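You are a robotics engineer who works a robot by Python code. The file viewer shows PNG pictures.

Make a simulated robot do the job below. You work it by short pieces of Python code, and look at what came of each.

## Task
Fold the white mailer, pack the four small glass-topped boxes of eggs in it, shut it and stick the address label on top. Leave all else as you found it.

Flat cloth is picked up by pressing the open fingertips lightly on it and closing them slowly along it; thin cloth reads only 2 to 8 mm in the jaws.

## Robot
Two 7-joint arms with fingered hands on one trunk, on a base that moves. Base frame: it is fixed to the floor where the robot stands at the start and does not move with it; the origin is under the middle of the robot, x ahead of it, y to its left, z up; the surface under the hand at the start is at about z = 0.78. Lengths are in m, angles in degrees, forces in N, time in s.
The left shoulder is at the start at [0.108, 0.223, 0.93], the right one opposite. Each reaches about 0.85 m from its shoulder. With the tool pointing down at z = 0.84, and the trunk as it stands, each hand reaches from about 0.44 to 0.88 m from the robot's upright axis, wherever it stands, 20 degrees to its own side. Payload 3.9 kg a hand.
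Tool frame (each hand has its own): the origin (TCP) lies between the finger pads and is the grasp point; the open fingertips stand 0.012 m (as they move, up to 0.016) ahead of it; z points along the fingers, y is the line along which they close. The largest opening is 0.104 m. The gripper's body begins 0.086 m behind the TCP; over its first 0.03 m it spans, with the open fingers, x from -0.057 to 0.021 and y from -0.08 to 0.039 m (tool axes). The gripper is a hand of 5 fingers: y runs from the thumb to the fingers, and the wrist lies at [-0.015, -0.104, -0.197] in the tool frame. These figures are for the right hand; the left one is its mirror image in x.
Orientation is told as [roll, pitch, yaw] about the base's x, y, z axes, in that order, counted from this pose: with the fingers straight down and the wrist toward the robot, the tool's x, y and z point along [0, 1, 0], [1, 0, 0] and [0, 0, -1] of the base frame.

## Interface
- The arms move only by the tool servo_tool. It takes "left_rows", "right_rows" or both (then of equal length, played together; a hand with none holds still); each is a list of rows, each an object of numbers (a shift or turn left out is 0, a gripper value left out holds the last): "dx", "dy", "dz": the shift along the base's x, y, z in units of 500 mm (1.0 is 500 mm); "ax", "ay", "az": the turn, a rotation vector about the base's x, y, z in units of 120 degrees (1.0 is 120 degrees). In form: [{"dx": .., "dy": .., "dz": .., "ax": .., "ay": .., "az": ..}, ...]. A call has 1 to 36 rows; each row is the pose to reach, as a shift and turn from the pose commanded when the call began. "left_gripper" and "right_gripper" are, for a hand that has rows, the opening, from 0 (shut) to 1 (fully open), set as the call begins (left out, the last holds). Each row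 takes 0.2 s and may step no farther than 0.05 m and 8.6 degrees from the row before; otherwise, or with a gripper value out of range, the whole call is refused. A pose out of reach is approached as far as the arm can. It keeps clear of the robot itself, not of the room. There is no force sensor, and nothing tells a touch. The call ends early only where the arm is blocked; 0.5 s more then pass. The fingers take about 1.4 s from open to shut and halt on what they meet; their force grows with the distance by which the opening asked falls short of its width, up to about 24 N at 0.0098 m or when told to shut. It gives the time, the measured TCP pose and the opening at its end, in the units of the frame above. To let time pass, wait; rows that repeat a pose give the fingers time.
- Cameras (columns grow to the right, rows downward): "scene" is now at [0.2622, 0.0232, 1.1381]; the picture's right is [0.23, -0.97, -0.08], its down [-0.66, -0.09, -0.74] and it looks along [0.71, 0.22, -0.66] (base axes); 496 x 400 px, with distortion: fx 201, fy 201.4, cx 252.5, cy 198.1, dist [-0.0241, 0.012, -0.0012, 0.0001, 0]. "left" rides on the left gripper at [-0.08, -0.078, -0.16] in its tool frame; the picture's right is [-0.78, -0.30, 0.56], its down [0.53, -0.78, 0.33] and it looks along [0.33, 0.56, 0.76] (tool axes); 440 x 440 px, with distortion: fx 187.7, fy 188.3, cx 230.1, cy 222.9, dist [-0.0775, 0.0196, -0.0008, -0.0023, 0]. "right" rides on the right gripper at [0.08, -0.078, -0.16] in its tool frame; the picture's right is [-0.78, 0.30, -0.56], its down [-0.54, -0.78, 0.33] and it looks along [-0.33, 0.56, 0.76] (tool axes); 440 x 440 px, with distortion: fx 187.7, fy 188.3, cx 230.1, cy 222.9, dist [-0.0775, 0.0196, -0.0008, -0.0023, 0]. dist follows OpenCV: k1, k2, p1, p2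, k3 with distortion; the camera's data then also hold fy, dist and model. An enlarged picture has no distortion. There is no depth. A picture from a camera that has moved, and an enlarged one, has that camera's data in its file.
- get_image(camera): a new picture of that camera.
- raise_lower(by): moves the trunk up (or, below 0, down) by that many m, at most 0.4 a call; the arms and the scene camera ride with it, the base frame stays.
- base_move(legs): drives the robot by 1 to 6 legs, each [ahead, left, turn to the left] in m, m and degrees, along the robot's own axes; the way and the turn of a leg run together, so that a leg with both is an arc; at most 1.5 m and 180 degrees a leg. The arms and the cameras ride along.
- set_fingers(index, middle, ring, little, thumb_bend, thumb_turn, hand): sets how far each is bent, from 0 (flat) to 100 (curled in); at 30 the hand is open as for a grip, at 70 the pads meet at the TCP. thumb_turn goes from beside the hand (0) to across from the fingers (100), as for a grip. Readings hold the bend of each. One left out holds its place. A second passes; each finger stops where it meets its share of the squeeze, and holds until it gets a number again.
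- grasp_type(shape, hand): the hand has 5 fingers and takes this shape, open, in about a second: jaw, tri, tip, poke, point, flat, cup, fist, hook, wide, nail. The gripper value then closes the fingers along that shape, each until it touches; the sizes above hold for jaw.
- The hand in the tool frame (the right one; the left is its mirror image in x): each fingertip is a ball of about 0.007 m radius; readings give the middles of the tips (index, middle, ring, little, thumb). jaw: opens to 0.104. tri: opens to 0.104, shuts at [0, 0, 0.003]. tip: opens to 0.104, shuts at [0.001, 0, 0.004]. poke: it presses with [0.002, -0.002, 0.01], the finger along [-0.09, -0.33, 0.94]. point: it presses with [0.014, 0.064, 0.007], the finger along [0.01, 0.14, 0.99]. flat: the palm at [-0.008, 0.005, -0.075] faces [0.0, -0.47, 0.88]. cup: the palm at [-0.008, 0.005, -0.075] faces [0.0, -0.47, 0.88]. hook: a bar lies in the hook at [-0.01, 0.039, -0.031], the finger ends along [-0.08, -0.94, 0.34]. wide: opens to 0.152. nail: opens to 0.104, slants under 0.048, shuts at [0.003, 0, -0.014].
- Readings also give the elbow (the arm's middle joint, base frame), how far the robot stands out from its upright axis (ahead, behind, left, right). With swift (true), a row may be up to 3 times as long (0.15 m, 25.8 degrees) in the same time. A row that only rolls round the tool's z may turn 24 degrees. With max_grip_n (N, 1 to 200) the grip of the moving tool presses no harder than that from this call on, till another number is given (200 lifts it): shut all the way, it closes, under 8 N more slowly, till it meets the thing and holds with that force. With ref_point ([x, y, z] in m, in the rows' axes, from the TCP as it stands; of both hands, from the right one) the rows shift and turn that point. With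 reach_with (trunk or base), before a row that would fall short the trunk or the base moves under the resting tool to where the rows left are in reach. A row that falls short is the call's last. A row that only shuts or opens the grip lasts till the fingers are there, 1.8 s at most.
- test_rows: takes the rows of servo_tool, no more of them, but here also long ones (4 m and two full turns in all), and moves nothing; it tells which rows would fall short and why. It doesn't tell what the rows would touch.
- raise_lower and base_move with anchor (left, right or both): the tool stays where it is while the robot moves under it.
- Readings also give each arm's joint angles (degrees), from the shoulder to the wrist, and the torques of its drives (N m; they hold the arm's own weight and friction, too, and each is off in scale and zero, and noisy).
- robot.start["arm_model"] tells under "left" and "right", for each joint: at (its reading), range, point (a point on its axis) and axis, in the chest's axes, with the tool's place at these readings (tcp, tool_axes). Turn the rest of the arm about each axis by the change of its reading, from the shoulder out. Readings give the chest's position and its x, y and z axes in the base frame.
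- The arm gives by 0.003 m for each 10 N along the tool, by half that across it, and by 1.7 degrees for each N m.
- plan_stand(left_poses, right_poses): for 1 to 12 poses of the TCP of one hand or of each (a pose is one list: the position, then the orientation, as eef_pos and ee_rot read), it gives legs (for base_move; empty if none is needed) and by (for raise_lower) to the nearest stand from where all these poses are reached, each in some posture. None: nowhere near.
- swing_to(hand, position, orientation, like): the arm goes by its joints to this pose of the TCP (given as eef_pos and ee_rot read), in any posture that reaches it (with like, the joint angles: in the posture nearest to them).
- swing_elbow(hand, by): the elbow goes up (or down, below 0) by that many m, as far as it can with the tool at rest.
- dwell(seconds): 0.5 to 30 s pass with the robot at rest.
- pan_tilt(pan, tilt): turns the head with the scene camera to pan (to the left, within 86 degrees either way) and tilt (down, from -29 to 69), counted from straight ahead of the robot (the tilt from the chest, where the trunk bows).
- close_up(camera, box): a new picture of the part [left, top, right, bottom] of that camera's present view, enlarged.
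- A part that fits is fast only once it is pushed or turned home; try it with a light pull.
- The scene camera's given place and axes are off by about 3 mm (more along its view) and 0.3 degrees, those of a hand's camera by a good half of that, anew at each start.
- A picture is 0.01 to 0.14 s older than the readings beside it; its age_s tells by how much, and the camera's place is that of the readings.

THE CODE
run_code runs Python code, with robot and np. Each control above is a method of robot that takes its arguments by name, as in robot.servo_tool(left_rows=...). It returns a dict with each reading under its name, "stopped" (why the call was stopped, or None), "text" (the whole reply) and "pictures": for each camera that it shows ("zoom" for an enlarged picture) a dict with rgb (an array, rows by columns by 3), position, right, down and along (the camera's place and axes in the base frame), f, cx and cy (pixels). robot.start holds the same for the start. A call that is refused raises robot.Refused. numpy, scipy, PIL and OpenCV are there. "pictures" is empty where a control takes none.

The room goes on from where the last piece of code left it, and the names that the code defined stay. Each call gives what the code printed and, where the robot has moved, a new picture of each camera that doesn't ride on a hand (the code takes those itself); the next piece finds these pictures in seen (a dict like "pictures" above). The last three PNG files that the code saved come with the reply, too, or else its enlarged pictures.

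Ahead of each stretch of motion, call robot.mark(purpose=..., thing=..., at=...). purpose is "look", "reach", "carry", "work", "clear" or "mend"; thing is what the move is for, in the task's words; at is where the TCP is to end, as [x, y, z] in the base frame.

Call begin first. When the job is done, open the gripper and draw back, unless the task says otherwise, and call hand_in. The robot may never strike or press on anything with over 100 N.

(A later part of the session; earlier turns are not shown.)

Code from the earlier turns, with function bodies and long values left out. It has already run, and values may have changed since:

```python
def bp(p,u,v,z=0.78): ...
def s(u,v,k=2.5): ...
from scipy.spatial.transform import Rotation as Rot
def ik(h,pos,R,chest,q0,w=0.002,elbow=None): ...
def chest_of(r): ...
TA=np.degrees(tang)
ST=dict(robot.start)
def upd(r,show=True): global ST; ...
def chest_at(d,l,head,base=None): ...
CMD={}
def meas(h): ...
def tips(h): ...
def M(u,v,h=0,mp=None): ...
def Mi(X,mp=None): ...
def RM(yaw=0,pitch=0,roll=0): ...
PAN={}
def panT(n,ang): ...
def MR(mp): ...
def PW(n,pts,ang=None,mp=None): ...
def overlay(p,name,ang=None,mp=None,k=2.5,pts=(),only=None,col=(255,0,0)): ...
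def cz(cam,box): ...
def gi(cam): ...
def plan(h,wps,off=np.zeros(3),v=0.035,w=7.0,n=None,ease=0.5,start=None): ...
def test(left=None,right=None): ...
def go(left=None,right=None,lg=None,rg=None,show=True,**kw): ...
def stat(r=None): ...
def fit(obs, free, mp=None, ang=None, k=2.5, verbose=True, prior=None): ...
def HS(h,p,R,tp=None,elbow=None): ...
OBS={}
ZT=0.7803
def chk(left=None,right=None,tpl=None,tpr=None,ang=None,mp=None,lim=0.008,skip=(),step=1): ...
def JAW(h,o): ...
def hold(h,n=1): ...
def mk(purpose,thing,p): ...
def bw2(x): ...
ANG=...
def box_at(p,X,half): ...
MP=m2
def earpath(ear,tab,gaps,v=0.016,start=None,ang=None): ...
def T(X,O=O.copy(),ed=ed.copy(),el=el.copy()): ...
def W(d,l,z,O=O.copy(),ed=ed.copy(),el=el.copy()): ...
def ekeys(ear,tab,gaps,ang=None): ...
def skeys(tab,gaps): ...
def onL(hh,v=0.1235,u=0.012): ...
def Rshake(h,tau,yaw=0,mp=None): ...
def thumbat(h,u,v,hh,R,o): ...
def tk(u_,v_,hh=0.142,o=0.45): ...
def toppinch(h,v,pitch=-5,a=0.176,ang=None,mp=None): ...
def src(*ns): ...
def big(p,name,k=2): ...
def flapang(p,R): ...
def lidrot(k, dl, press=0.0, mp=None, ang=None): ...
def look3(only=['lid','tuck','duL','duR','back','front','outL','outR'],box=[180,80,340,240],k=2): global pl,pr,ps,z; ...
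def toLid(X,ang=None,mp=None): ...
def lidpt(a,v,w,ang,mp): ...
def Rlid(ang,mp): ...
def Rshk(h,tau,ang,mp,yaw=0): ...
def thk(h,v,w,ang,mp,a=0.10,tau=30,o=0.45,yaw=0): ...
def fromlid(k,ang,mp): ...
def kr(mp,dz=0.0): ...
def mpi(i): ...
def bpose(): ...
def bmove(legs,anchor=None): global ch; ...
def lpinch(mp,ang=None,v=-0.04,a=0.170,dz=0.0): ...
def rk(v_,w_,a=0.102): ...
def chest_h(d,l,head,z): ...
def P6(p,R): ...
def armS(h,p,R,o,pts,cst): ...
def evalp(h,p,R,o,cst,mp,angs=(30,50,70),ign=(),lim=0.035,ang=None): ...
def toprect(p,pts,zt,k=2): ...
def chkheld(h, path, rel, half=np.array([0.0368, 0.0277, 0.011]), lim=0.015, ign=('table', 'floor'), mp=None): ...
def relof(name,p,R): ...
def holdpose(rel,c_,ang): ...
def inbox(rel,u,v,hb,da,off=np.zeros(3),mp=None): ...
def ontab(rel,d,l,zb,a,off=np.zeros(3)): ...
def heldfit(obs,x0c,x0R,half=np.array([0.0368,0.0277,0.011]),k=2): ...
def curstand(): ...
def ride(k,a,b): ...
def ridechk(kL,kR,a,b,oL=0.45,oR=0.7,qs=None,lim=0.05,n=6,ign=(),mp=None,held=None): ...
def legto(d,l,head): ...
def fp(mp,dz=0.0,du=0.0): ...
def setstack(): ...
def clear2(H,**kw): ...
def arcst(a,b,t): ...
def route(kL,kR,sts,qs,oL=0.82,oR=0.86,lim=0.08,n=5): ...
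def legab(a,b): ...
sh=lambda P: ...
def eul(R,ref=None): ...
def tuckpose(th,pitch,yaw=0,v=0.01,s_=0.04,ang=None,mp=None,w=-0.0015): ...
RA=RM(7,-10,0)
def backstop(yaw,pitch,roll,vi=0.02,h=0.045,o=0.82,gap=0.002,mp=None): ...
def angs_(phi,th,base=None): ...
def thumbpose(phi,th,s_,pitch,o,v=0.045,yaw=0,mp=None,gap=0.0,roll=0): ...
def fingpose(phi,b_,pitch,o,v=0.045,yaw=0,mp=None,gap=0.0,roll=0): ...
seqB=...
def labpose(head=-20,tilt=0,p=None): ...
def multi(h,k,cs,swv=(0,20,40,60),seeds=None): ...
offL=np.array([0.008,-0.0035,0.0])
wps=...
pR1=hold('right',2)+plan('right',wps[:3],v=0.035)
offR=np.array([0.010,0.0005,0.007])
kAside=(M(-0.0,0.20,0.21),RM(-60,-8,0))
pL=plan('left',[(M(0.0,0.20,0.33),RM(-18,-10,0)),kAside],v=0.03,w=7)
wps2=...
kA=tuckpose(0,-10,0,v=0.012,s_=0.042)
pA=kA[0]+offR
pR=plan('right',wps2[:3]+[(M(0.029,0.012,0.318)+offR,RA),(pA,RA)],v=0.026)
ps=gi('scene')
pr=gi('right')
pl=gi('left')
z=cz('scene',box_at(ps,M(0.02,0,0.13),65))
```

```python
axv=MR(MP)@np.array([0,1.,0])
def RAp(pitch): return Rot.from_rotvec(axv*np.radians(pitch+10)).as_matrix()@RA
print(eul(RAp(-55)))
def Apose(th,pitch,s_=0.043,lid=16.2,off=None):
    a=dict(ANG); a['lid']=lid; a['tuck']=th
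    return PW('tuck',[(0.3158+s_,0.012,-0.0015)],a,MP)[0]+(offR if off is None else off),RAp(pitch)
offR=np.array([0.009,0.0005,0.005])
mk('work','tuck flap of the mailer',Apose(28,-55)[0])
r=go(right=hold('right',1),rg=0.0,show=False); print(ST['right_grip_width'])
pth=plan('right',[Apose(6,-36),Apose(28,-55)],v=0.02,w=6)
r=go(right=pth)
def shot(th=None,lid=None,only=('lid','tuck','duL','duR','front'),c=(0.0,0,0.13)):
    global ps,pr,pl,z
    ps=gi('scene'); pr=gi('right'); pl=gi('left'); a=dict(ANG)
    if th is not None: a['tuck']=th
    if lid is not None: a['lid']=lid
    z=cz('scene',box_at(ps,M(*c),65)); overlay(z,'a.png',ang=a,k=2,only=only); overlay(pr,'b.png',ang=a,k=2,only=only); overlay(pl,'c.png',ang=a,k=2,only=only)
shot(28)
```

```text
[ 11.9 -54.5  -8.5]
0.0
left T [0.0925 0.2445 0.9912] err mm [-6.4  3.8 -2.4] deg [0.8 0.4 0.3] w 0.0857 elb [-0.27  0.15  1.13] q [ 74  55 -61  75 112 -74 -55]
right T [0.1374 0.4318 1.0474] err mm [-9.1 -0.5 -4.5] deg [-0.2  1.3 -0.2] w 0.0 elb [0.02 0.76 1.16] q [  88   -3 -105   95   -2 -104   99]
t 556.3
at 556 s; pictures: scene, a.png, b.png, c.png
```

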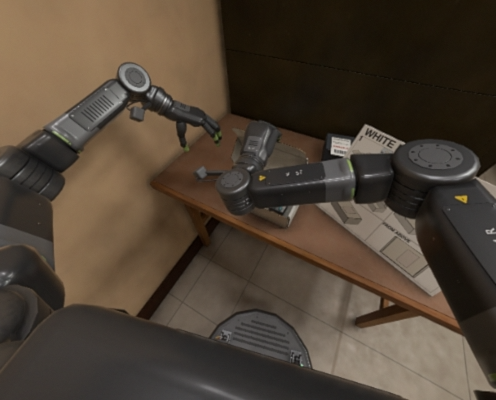

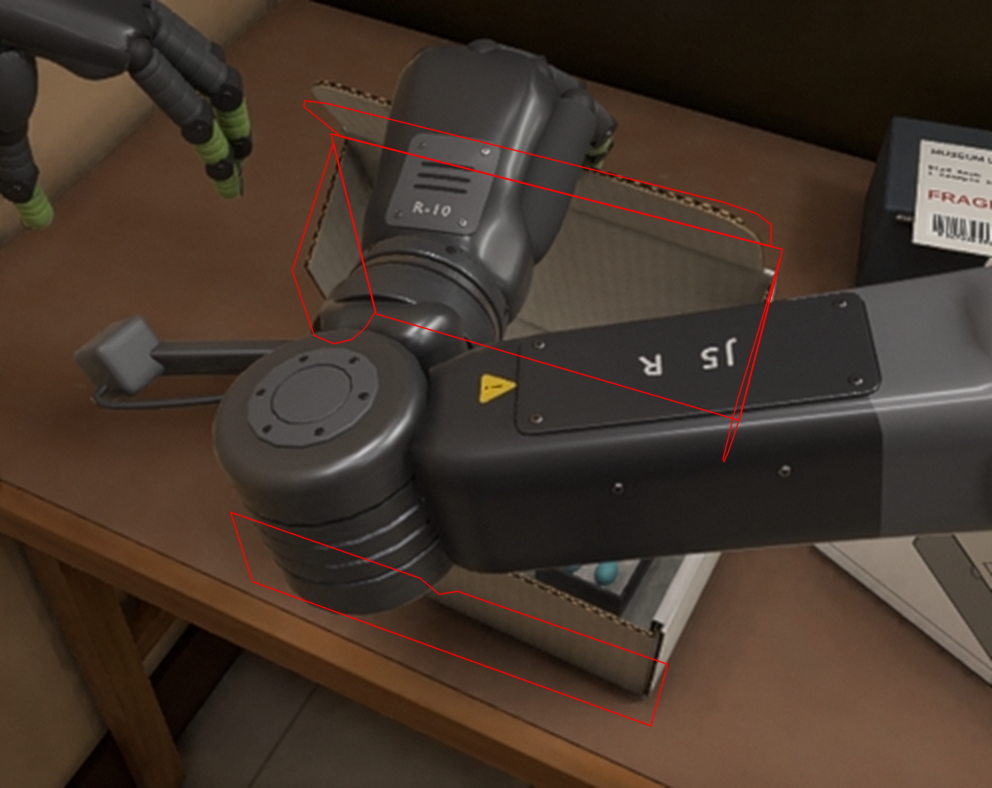

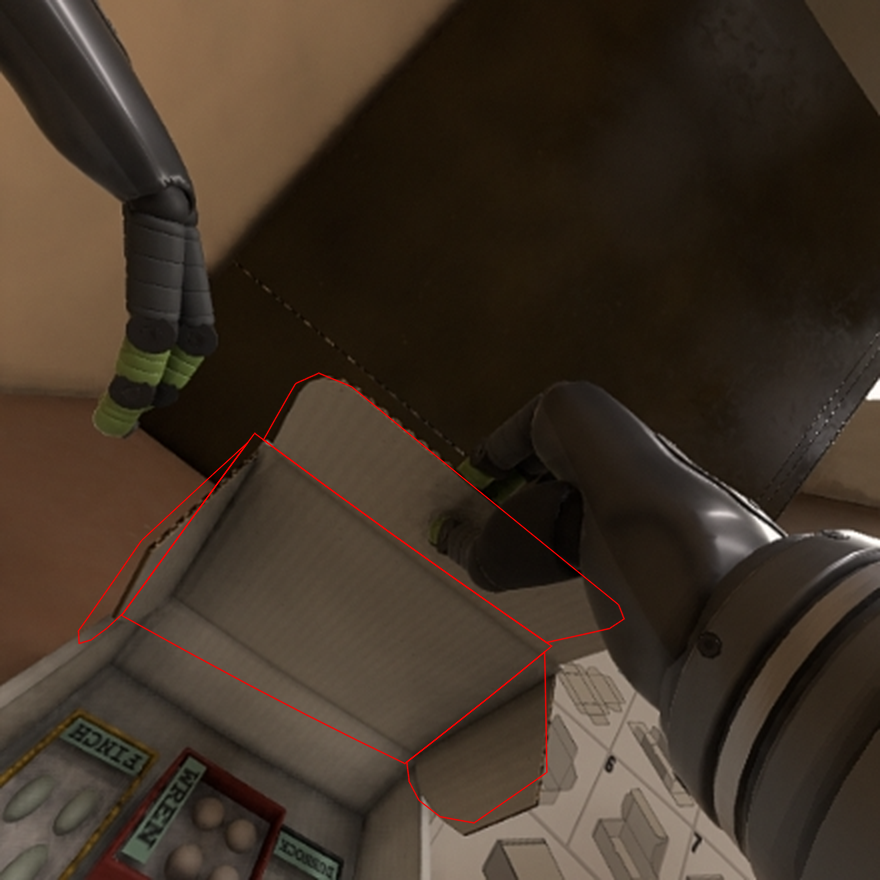

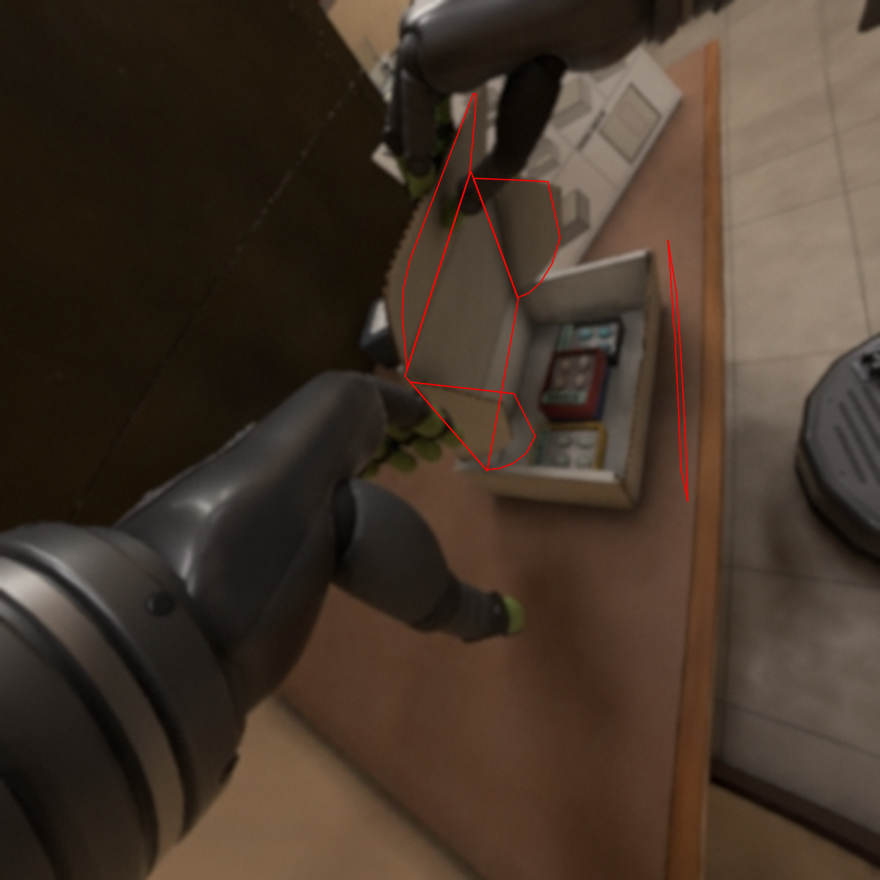

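```python
zl=cz('left',[170,20,360,280]); zr=cz('right',[20,160,320,440])
big(z,'a.png',2); big(zl,'b.png',2); big(zr,'c.png',2); print(zl['rgb'].shape,zr['rgb'].shape); print(PAN['front']['poly'],PAN['outL']['poly'])
```

```text
(440, 440, 3) (440, 440, 3)
[[-0.0815 -0.1236  0.    ]
 [-0.1561 -0.1236  0.    ]
 [-0.1561 -0.0107  0.    ]
 [-0.146   0.      0.    ]
 [-0.1561  0.0107  0.    ]
 [-0.1561  0.1236  0.    ]
 [-0.0815  0.1236  0.    ]] [[-0.0828  0.1255  0.    ]
 [-0.0828  0.2005  0.    ]
 [ 0.0828  0.2005  0.    ]
 [ 0.0828  0.1255  0.    ]]
at 556 s; pictures: a.png, b.png, c.png
```

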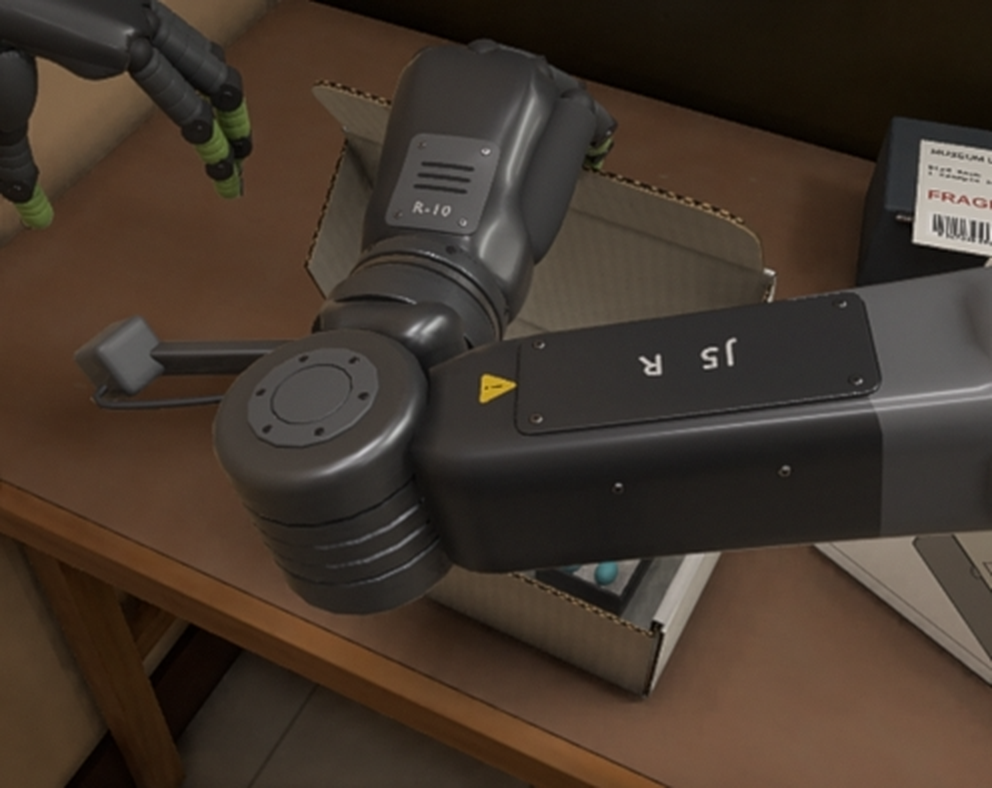

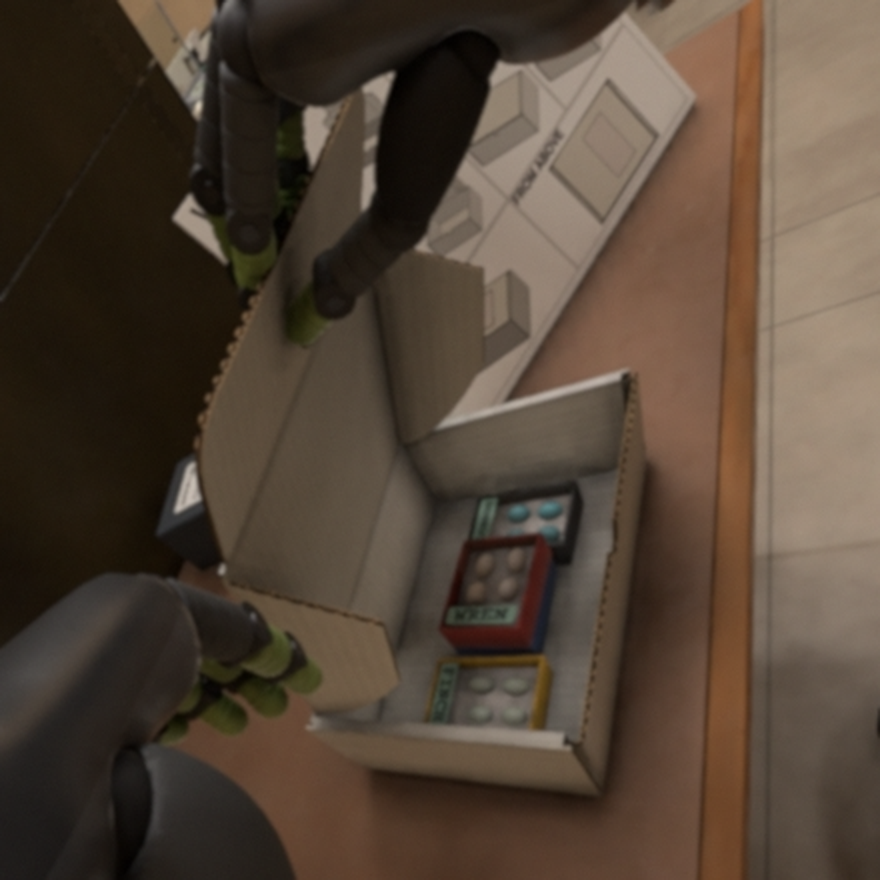

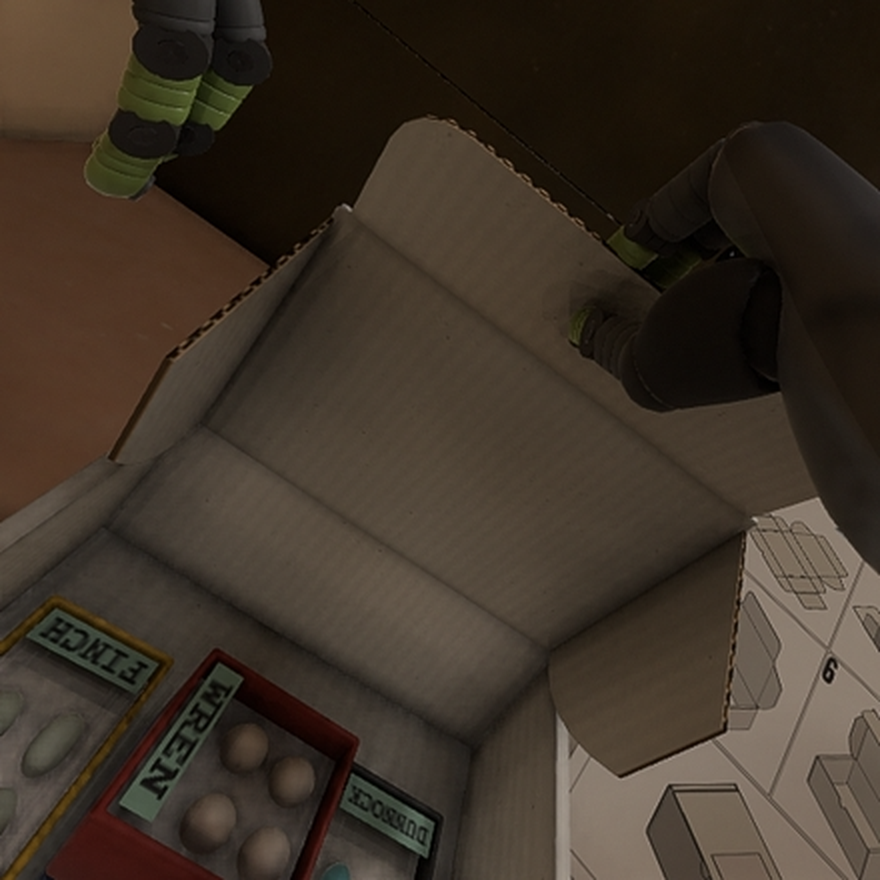

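```python
obs=[(z,'front',(-0.1561,-0.1236),(661,634),2),(z,'front',(-0.0815,-0.1236),(646,696),2),(z,'lid',(0.3158,-0.1155),(773,273),2),
(zl,'outL',(-0.0828,0.1255),(601,795),2),(zl,'outL',(0.0828,0.1255),(370,768),2),(zl,'front',(-0.1561,-0.1236),(634,373),2),(zl,'lid',(0.3158,0.1155),(224,574),2),(zl,'lid',(0.1565,-0.1155),(405,445),2),
(zr,'lid',(0.3158,0.1155),(345,209),2),(zr,'lid',(0.3158,-0.1155),(752,523),2),(zr,'lid',(0.1565,0.1155),(203,425),2),(zr,'lid',(0.1565,-0.1155),(550,650),2),
(zr,'tuck',(0.386,0.09),(440,120),2),(z,'tuck',(0.386,0.09),(335,87),2),(z,'tuck',(0.386,-0.09),(735,218),2),
(zr,'duR',(0.286,-0.1806),(727,733),2),(zr,'duR',(0.2268,-0.1806),(622,775),2),(zr,'duL',(0.286,0.1806),(168,360),2),(zr,'duL',(0.2268,0.1806),(113,460),2),(zl,'duL',(0.286,0.1806),(386,626),2),(zl,'duR',(0.286,-0.1806),(483,267),2)]
m1,a1=fit(obs,['x','y','a','lid','tuck','duL','duR','p','z'],k=2)
m2,a2=fit(obs,['x','y','a','lid','tuck','duL','duR'],k=2)
overlay(z,'a.png',a2,m2,k=2,only=['lid','tuck','duL','duR','front','outR']); overlay(zl,'b.png',a2,m2,k=2,only=['lid','tuck','duL','duR','front','outL'])
p,R=meas('right'); Rn,tn=panT('tuck',a2)
print('TCP in tuck',(((p-m2['c'])@MR(m2)-tn)@Rn).round(4)); print('tips',(((tips('right')-m2['c'])@MR(m2)-tn)@Rn).round(4)); print(np.round(ST['right_fingertips'],4)); print([k for k in ST if 'bend' in k or 'finger' in k])
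```

```text
{'x': 523.5, 'y': 145.0, 'a': -18.1, 'lid': 25.4, 'tuck': 12.8, 'duL': 93.6, 'duR': 83.3, 'p': 1.2, 'z': 785.9} res [ -1.6   2.7  -0.8   2.2   3.1   3.5   3.9  -0.4  -0.4  -0.6   2.2  -1.9  -0.1   4.2  -4.8   1.6  -4.6  -1.1   0.1  -0.1  -1.2  -4.2  -0.3  -2.5
  11.2   6.2   1.9   2.4 -10.3  -1.5   0.3  -0.5   1.4  -0.6   0.6   0.4   1.3  -1.5  -2.2   1.6  -0.1   1.9] centreT [0.1428 0.4453 0.7859] rel -1.3
{'x': 523.0, 'y': 145.2, 'a': -18.3, 'lid': 25.6, 'tuck': 13.0, 'duL': 93.4, 'duR': 80.7} res [-1.7  2.2 -1.5  3.   3.7  3.9  4.   0.   1.1  0.2  1.6 -1.2 -0.7  6.7 -3.9  3.4 -5.   1.5 -3.3  0.1 -2.6 -1.7 -2.5 -0.1  9.9  9.5  4.8  2.  -9.1
 -2.1 -0.  -0.5  1.8  0.9  1.5  1.   1.1 -0.5 -4.   3.4 -1.2  3. ] centreT [0.1423 0.4452 0.7836] rel -1.5
TCP in tuck [ 0.367   0.0133 -0.0004]
tips [[ 0.3641  0.0209 -0.0057]
 [ 0.3644  0.0035 -0.0059]
 [ 0.366  -0.0141 -0.0069]
 [ 0.3764 -0.0281 -0.0061]
 [ 0.3632  0.0129  0.0055]]
[[ 0.0062  0.0055  0.0051]
 [-0.0108  0.0025  0.0031]
 [-0.0281  0.0006  0.0001]
 [-0.0412  0.0005 -0.0114]
 [ 0.0007 -0.0067  0.0017]]
['left_bend', 'left_fingertips', 'right_bend', 'right_fingertips']
at 556 s; pictures: a.png, b.png
```

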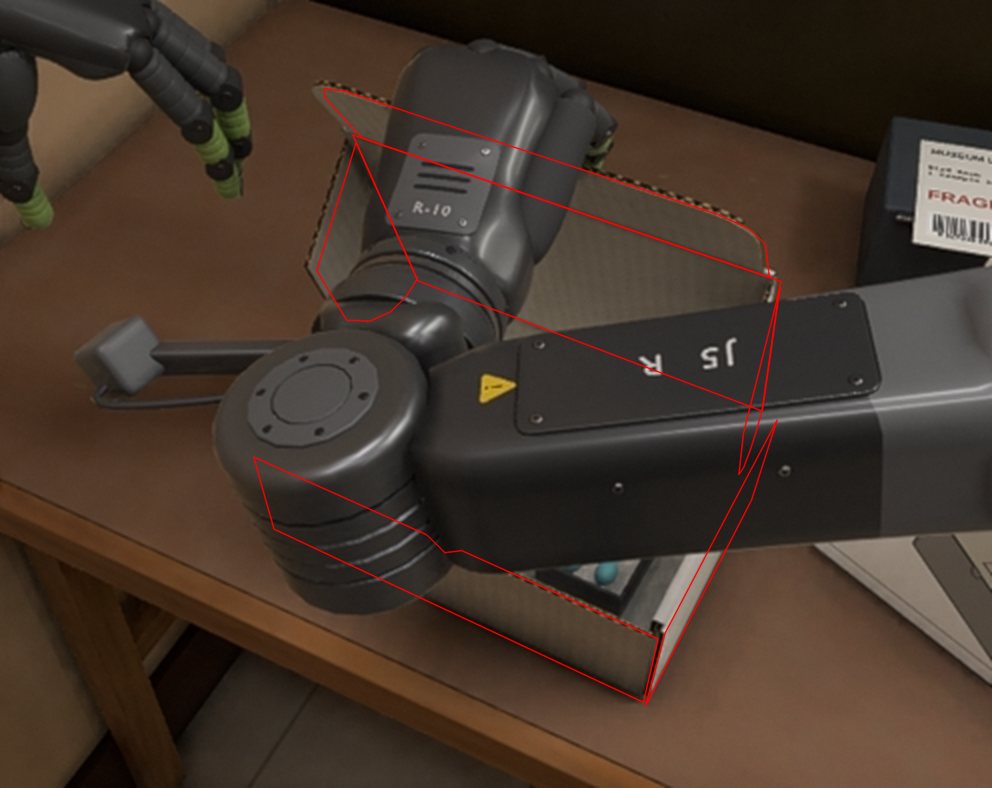

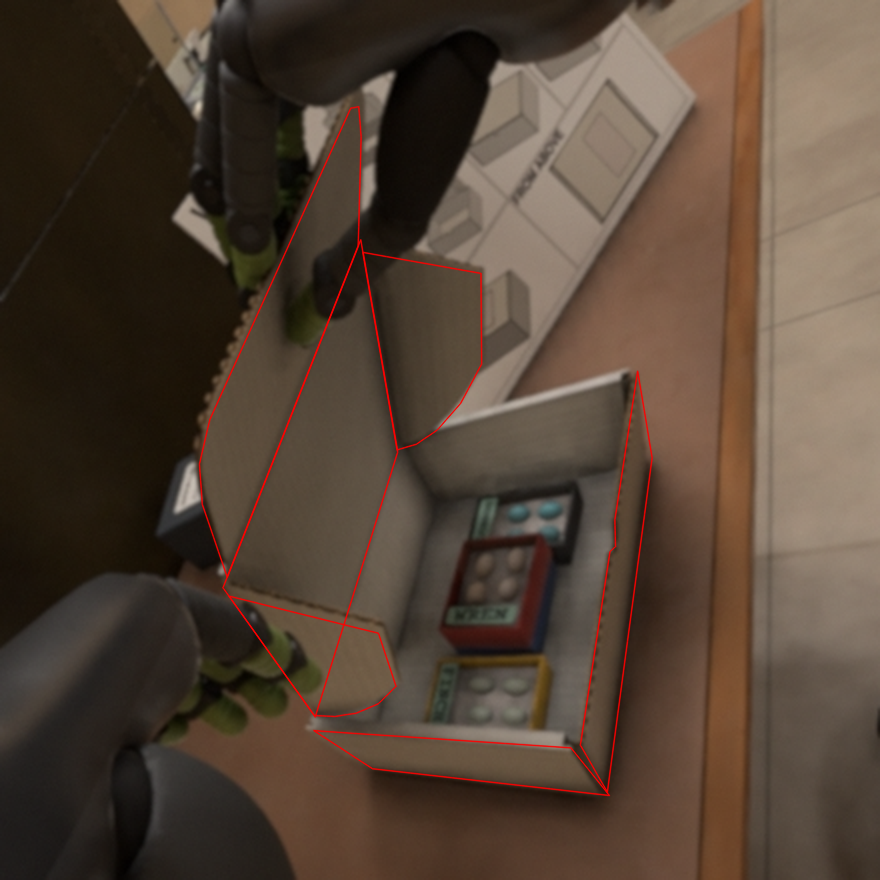

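```python
m1,a1=fit(obs,['x','y','a','lid','tuck','duL','duR','p','r','z','back'],k=2)
overlay(z,'a.png',a1,m1,k=2,only=['lid','tuck','duL','duR','front','outR']); overlay(zl,'b.png',a1,m1,k=2,only=['lid','tuck','duL','duR','front','outL']); overlay(zr,'c.png',a1,m1,k=2,only=['lid','tuck','duL','duR','back','inR'])
print((PW('floor',[(-0.0815,0.125),(-0.0815,-0.125),(0.0815,0.125),(0.0815,-0.125)],a1,m1)[:,2]-0.7836).round(4))
Rn,tn=panT('tuck',a1); print('tips',(((tips('right')-m1['c'])@MR(m1)-tn)@Rn).round(4))
```

```text
{'x': 526.5, 'y': 143.0, 'a': -18.3, 'lid': 19.1, 'tuck': 14.2, 'duL': 93.8, 'duR': 86.0, 'p': 1.4, 'r': -0.3, 'z': 785.4, 'back': 92.0} res [ -0.3   0.8   0.8   0.4   3.    2.9   0.6  -1.   -2.   -1.4  -0.3  -1.1  -0.2   4.2  -2.7   0.4  -4.6  -1.4   1.4  -0.6  -3.1  -1.6   0.4   0.8
  10.6   5.4   1.1   2.3 -11.2  -2.    0.2  -1.6   0.9   0.8   0.8  -0.2   0.   -0.1  -1.7   0.7   0.4   1. ] centreT [0.1462 0.4463 0.7854] rel -1.5
[-0.0008  0.0004  0.0032  0.0044]
tips [[ 0.3584  0.0205 -0.0078]
 [ 0.3587  0.0032 -0.008 ]
 [ 0.3601 -0.0144 -0.009 ]
 [ 0.3705 -0.0284 -0.0083]
 [ 0.3577  0.0125  0.0034]]
at 556 s; pictures: a.png, b.png, c.png
```

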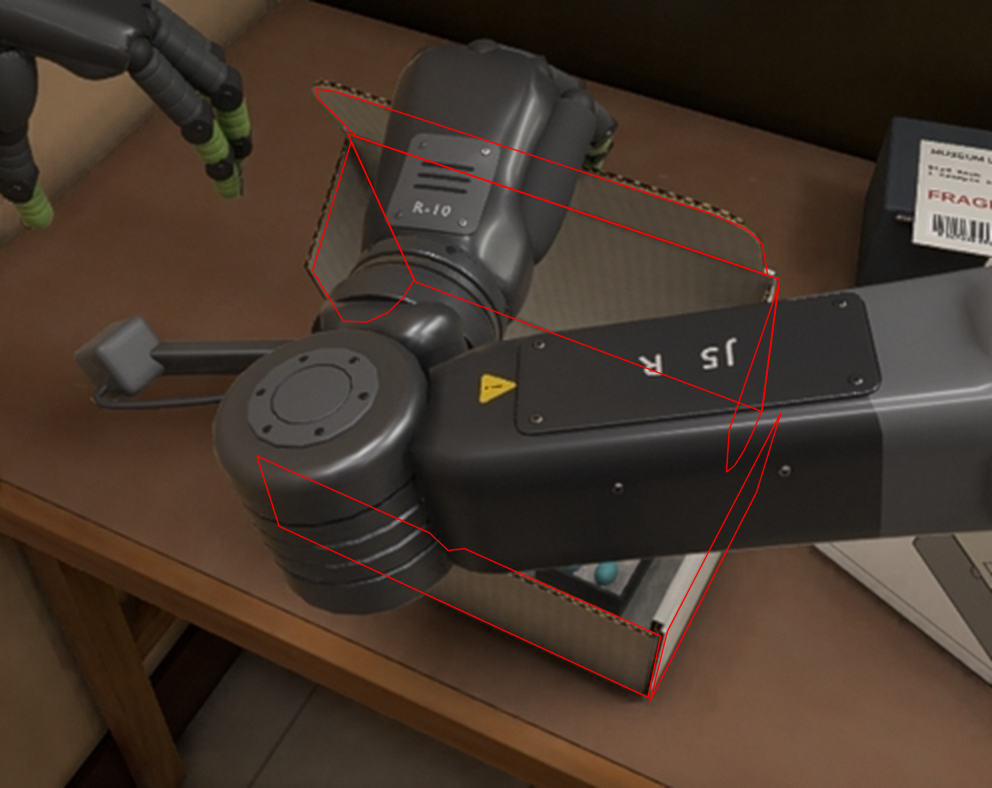

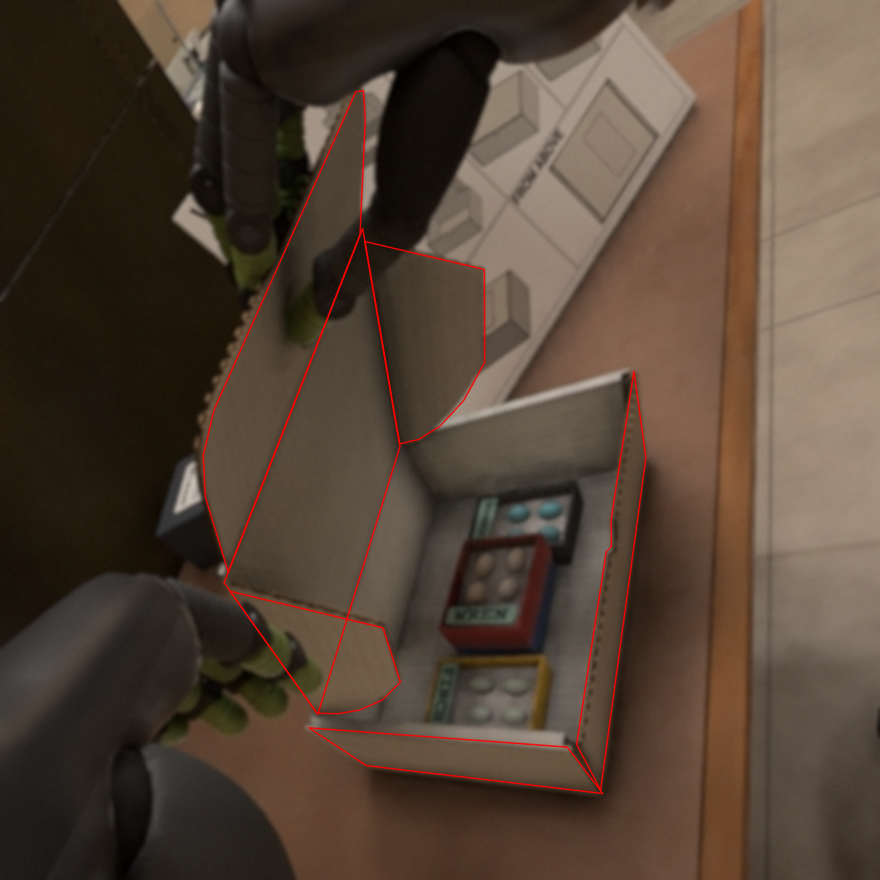

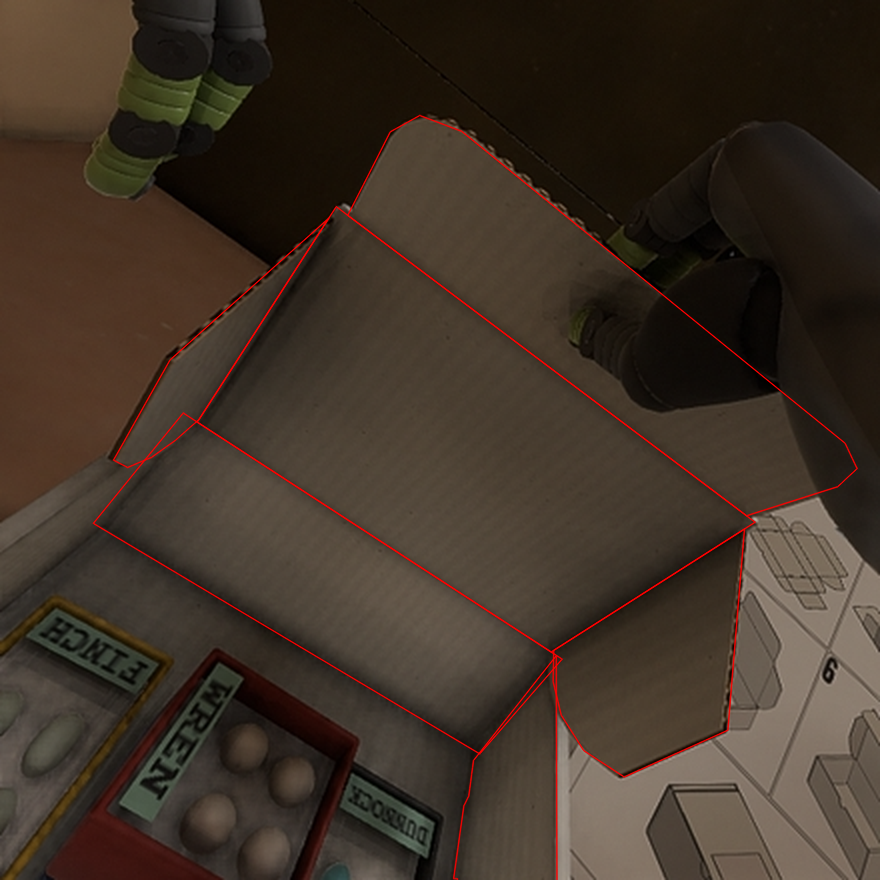

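```python
MPold=MP; MP=dict(c=np.r_[m1['c'][:2],0.7836],a=m1['a'],p=0,r=0); ANG=dict(a1)
for n_ in('blue','red','black','yellow'):
    c_,hf,an=OBS[n_]; OBS[n_]=(M(*Mi(c_,MPold)),hf,an+MP['a']-MPold['a'])
S0=curstand(); print(S0)
kL=meas('left'); kR=meas('right'); qL=np.array(ST['left_joint angles']); qR=np.array(ST['right_joint angles'])
EL=ik('left',*kL,chest_of(ST),qL)[3]
for S1 in[(-0.225,0.59,4),(-0.235,0.60,4),(-0.24,0.59,2)]:
    print(S1); q=qR
    for t in np.linspace(0,1,6)[1:]:
        st=arcst(S0,S1,t); cs=chest_at(st[0],st[1],TA+st[2])
        k2=ride(kL,S0,st); pts=np.array([ride((x,np.eye(3)),S0,st)[0] for x in EL]); c_=clear2(armS('left',*k2,0.82,pts,cs),lim=0.07,other=HS('right',*kR))
        q,e,er,pr_=ik('right',*kR,cs,q); c2=clear2(armS('right',*kR,0.0,pr_,cs),lim=0.07,skip=tuple(PAN))
        print('  ',np.round(st,2),sorted(c_.items(),key=lambda kv:kv[1])[:3],'| R',q.round(0),T(pr_[3]).round(2),'ERR' if e>0.002 else '',sorted(c2.items(),key=lambda kv:kv[1])[:2])
    k=backstop(-88,-20,-8,vi=0.005,h=0.06); D,o_=multi('left',k,cs,swv=(30,60),seeds=[(100,-80,-70)]); print('   stop',round(D,3),[(q_.round(0).tolist(),T(p_[3]).round(2).tolist()) for _,q_,_,p_ in o_])
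```

```text
(np.float64(-0.3601852398712088), np.float64(0.6646483181267768), np.float64(14.476975001783934))
(-0.225, 0.59, 4)
   [-0.33  0.65 12.38] [('duL:indexT', 33), ('duL:index', 35), ('lid:index', 38)] | R [  88.   -4. -105.  100.   -2. -107.   99.] [0.04 0.75 1.16]  []
   [-0.31  0.63 10.29] [('duL:indexT', 34), ('duL:index', 35), ('lid:index', 36)] | R [  88.   -5. -105.  105.   -3. -112.   99.] [0.06 0.74 1.16]  []
   [-0.28  0.62  8.19] [('wall:arm', 48), ('lid:indexT', 56), ('duL:indexT', 57)] | R [  81.   -5. -101.  110.  -11. -115.   91.] [0.08 0.74 1.12]  []
   [-0.25  0.6   6.1 ] [('wall:arm', 40), ('wall:wrist', 68)] | R [  69.   -6.  -95.  114.  -26. -115.   77.] [0.08 0.74 1.05]  []
   [-0.22  0.59  4.  ] [('wall:arm', 34), ('wall:upper', 66)] | R [  61.   -7.  -93.  118.  -35. -115.   68.] [0.08 0.73 1.01]  []
   stop 0.566 [([43.0, 21.0, -19.0, 60.0, 86.0, -98.0, -79.0], [-0.01, 0.24, 0.96]), ([52.0, 33.0, -49.0, 60.0, 111.0, -84.0, -82.0], [-0.01, 0.18, 1.01])]
(-0.235, 0.6, 4)
   [-0.34  0.65 12.38] [('duL:indexT', 31), ('duL:index', 33), ('lid:index', 36)] | R [  88.   -4. -105.  100.   -2. -107.   99.] [0.04 0.75 1.16]  []
   [-0.31  0.64 10.29] [('duL:indexT', 29), ('lid:indexT', 30), ('duL:index', 30)] | R [  88.   -6. -105.  104.   -3. -111.   99.] [0.06 0.74 1.16]  []
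   [-0.29  0.62  8.19] [('lid:indexT', 48), ('duL:indexT', 49), ('lid:index', 50)] | R [  88.   -7. -106.  108.   -3. -114.   99.] [0.07 0.73 1.15]  []
   [-0.26  0.61  6.1 ] [('wall:arm', 48)] | R [  73.   -7.  -97.  112.  -21. -115.   82.] [0.08 0.74 1.08]  []
   [-0.23  0.6   4.  ] [('wall:arm', 44)] | R [  65.   -8.  -94.  115.  -30. -115.   72.] [0.08 0.73 1.03]  []
   stop 0.577 [([46.0, 21.0, -20.0, 55.0, 86.0, -99.0, -82.0], [-0.01, 0.25, 0.97]), ([54.0, 32.0, -49.0, 55.0, 112.0, -86.0, -84.0], [-0.01, 0.2, 1.01])]
(-0.24, 0.59, 2)
   [-0.34  0.65 11.98] [('duL:indexT', 30), ('duL:index', 32), ('lid:index', 35)] | R [  88.   -4. -105.  100.   -2. -107.   99.] [0.04 0.75 1.16]  []
   [-0.31  0.63  9.49] [('duL:indexT', 27), ('duL:index', 28), ('lid:indexT', 29)] | R [  88.   -5. -105.  104.   -3. -110.   99.] [0.05 0.74 1.16]  []
   [-0.29  0.62  6.99] [('lid:indexT', 48), ('lid:index', 50), ('duL:indexT', 50)] | R [  88.   -7. -106.  108.   -3. -113.   99.] [0.07 0.74 1.15]  []
   [-0.27  0.6   4.5 ] [('wall:arm', 45)] | R [  78.   -7. -100.  112.  -16. -115.   87.] [0.08 0.74 1.1 ]  []
   [-0.24  0.59  2.  ] [('wall:arm', 41)] | R [  69.   -8.  -96.  116.  -26. -115.   77.] [0.08 0.74 1.05]  []
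   stop 0.572 [([44.0, 22.0, -18.0, 57.0, 86.0, -98.0, -80.0], [-0.01, 0.24, 0.97]), ([52.0, 33.0, -48.0, 57.0, 112.0, -84.0, -83.0], [-0.01, 0.19, 1.01])]
at 556 s; pictures: none, as the robot has not moved
```

```python
S1=(-0.235,0.595,4)
mk('reach','back wall of the mailer',backstop(-88,-20,-8,vi=0.005,h=0.06)[0])
p0=meas('right')[0]
r=upd(robot.swing_elbow(hand='right',by=-0.17),False); stat(r); print((meas('right')[0]-p0).round(4))
q=np.array(ST['right_joint angles']); kR=meas('right')
for t in np.linspace(0,1,4)[1:]:
    st=arcst(S0,S1,t); cs=chest_at(st[0],st[1],TA+st[2]); q,e,er,pr_=ik('right',*kR,cs,q); print(q.round(0),T(pr_[3]).round(2),e)
print(legto(*S1))
```

```text
left T [0.0926 0.2445 0.9909] err mm [-6.3  3.8 -2.7] deg [0.8 0.4 0.3] w 0.0857 elb [-0.27  0.15  1.13] q [ 74  55 -61  74 112 -74 -55]
right T [0.1374 0.4313 1.0457] err mm [-8.9  0.  -6.2] deg [-0.2  1.5 -0.2] w 0.0 elb [-0.04  0.77  0.99] q [ 54  -4 -71  95 -39 -90  64]
t 558.0 
[ 0.0002  0.0005 -0.0017]
[ 51.  -5. -75. 102. -41. -94.  62.] [-0.02  0.76  0.98] 1.0592330500033411e-06
[ 49.  -6. -79. 109. -43. -99.  59.] [0.   0.75 0.97] 1.057967644855901e-06
[  47.   -8.  -84.  116.  -46. -103.   57.] [0.02 0.74 0.96] 1.0442215396059991e-06
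[0.1349, 0.0487, -10.48]
at 558 s; pictures: scene
```

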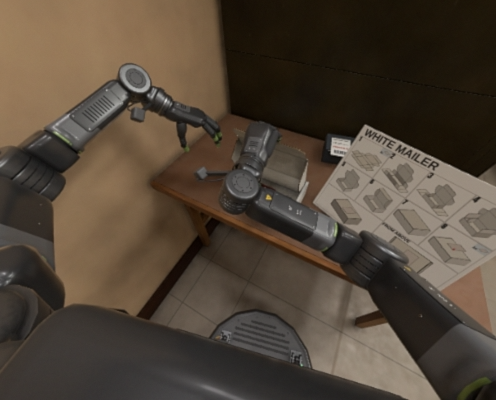

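```python
axv=MR(MP)@np.array([0,1.,0]); RA2=CMD['right'][1]
def RAp(pitch): return Rot.from_rotvec(axv*np.radians(pitch+55)).as_matrix()@RA2
offR=CMD['right'][0]-meas('right')[0]
def Apose(th,pitch,s_=0.045,phi=70,off=None,v=0.0125):
    return PW('tuck',[(0.3158+s_,v,-0.0015)],angs_(phi,th),MP)[0]+(offR if off is None else off),RAp(pitch)
print(Mi(Apose(14,-55)[0]-offR),Mi(meas('right')[0]))
seq=[Apose(14,-55),Apose(35,-62,phi=75),Apose(60,-70,phi=78),Apose(105,-85,phi=80)]
tr=lambda k: ride(k,S1,S0)
_=test(right=[tr(k) for k in seq])
for yw,rl in((0,0),(20,10),(30,15)):
    sq=[tr(thumbpose(ph,th,s_,pt,0.6,v=0.03,yaw=yw,roll=rl)) for ph,th,s_,pt in seqB]
    _=test(right=[tr(seq[0])]+sq)
```

```text
[0.0004 0.0125 0.2628] [-0.0092  0.0148  0.2621]
every row is in reach
right fingertips at the last pose, as now bent (base frame): [[0.391, 0.206, 1.003], [0.389, 0.188, 1.004], [0.385, 0.171, 1.004], [0.373, 0.158, 1.009], [0.387, 0.199, 0.992]]
right hand would fall short: row 7, 8 (row 7: joint 2, 6 at its end (1 is at the shoulder); short by 0.005 m and 2.0 degrees; no clear posture reaches the last pose from here; it does with the base 0.0 m ahead and 0.1 to the left; it does with the tool turned by [10.0, 9.0, 6.0] degrees about the base axes; with reach_with the robot looks for a place from which the rows are in reach)
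right fingertips at the last pose, as now bent (base frame): [[0.323, 0.228, 0.898], [0.317, 0.212, 0.898], [0.31, 0.196, 0.899], [0.302, 0.183, 0.909], [0.31, 0.225, 0.893]]
every row is in reach
right fingertips at the last pose, as now bent (base frame): [[0.32, 0.241, 0.899], [0.321, 0.224, 0.897], [0.323, 0.207, 0.895], [0.321, 0.191, 0.903], [0.309, 0.234, 0.893]]
every row is in reach
right fingertips at the last pose, as now bent (base frame): [[0.316, 0.247, 0.9], [0.322, 0.231, 0.896], [0.327, 0.215, 0.893], [0.33, 0.198, 0.9], [0.308, 0.238, 0.893]]
at 558 s; pictures: scene
```

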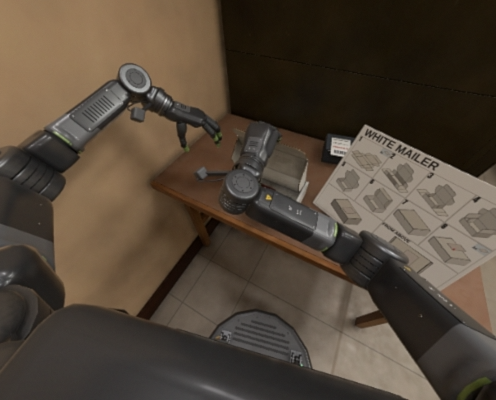

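```python
p0=meas('right')[0]
r=bmove([legto(*S1)],anchor='right'); print((meas('right')[0]-p0).round(4))
ps=gi('scene'); pl=gi('left'); pr=gi('right'); overlay(pl,'b.png',k=2,only=['lid','tuck','duL','back','outL']); overlay(pr,'c.png',k=2,only=['lid','tuck','duL','duR','back'])
```

```text
left T [0.2823 0.2643 0.9926] err mm [-5.5  4.9 -1. ] deg [0.7 0.2 0.3] w 0.0857 elb [-0.05  0.1   1.13] q [ 74  55 -61  74 112 -74 -55]
right T [0.1343 0.4312 1.0475] err mm [-11.9   1.   -4.4] deg [-0.2  1.2 -0.3] w 0.0 elb [0.02 0.74 0.95] q [  46   -8  -84  116  -48 -103   56]
t 561.5 
base T [-0.2394  0.6001] head rel 4.0 stopped None
[-0.003   0.001   0.0018]
at 562 s; pictures: scene, b.png, c.png
```

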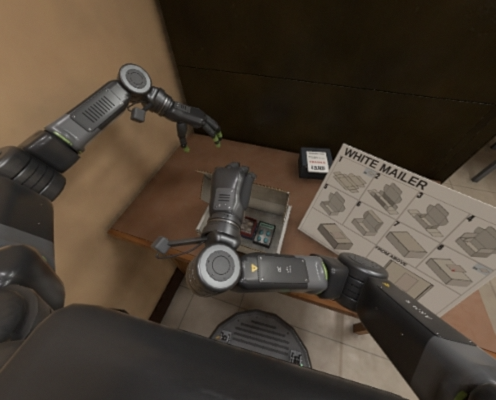

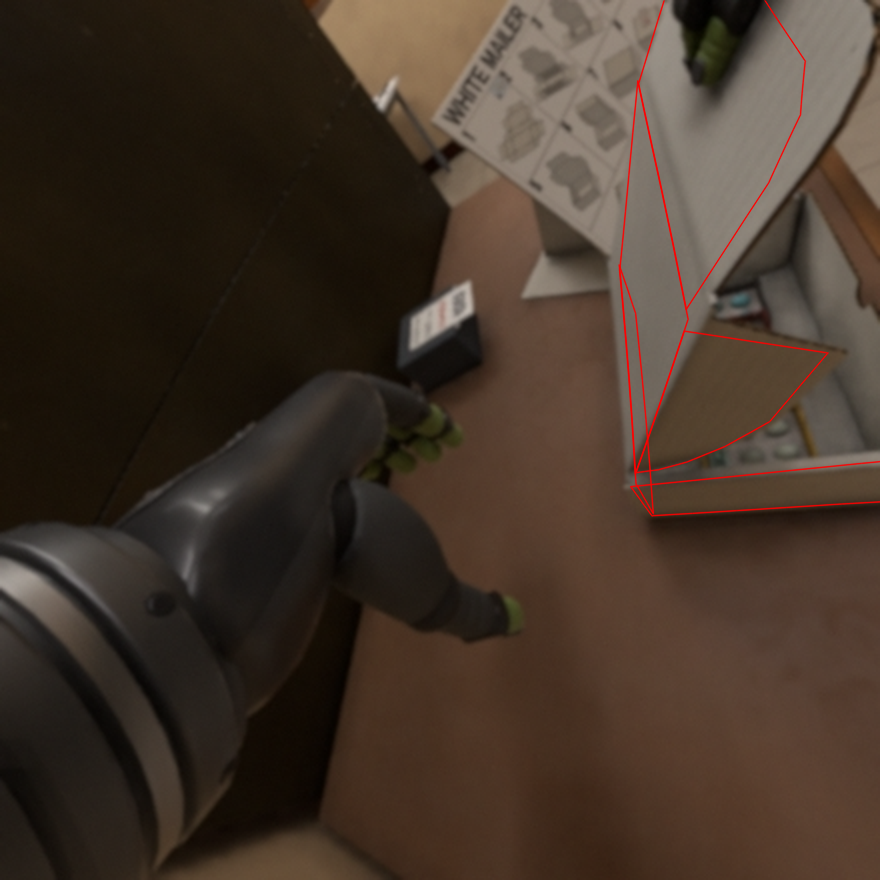

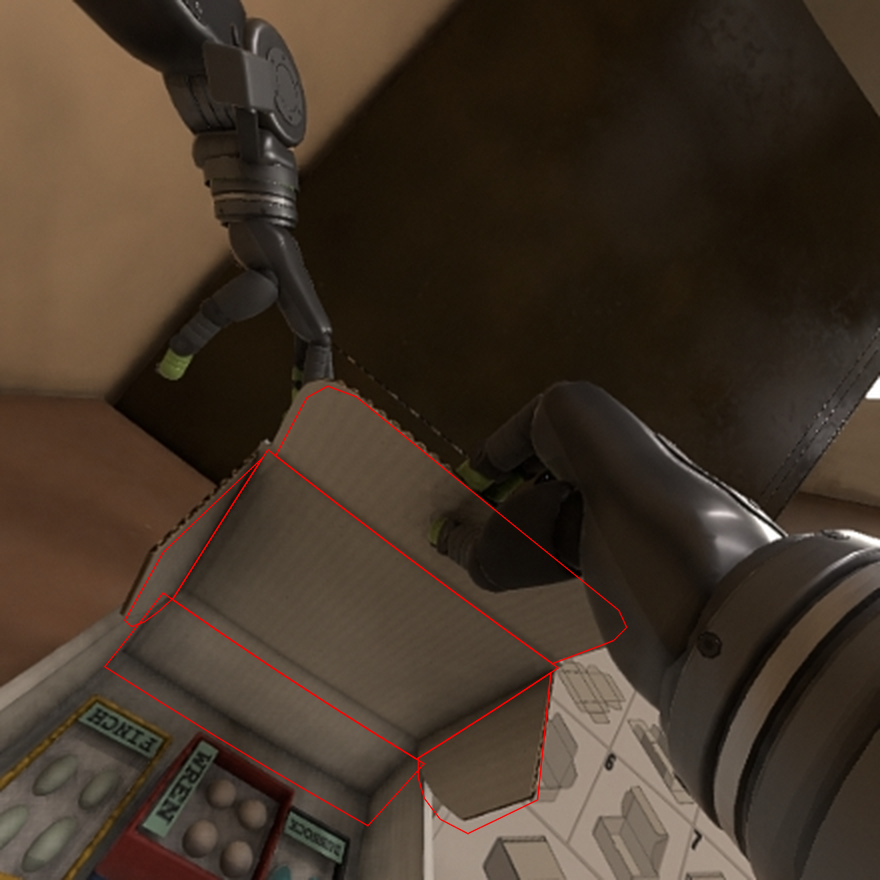

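```python
zl=cz('left',[260,100,440,280]); zr=cz('right',[20,160,320,440]); zLab11=cz('left',[185,125,265,205]); plFoot=pl
z=cz('scene',box_at(ps,M(0.0,0,0.1),65))
big(z,'a.png',2); big(zl,'b.png',2); big(zr,'c.png',2)
for q_ in[(523,297),(610,290),(543,252)]: print(T(bp(pl,*s(*q_,2),ZT+0.003)).round(3))
```

```text
[0.382 0.687 0.783]
[0.251 0.627 0.783]
[0.349 0.775 0.783]
at 562 s; pictures: a.png, b.png, c.png
```

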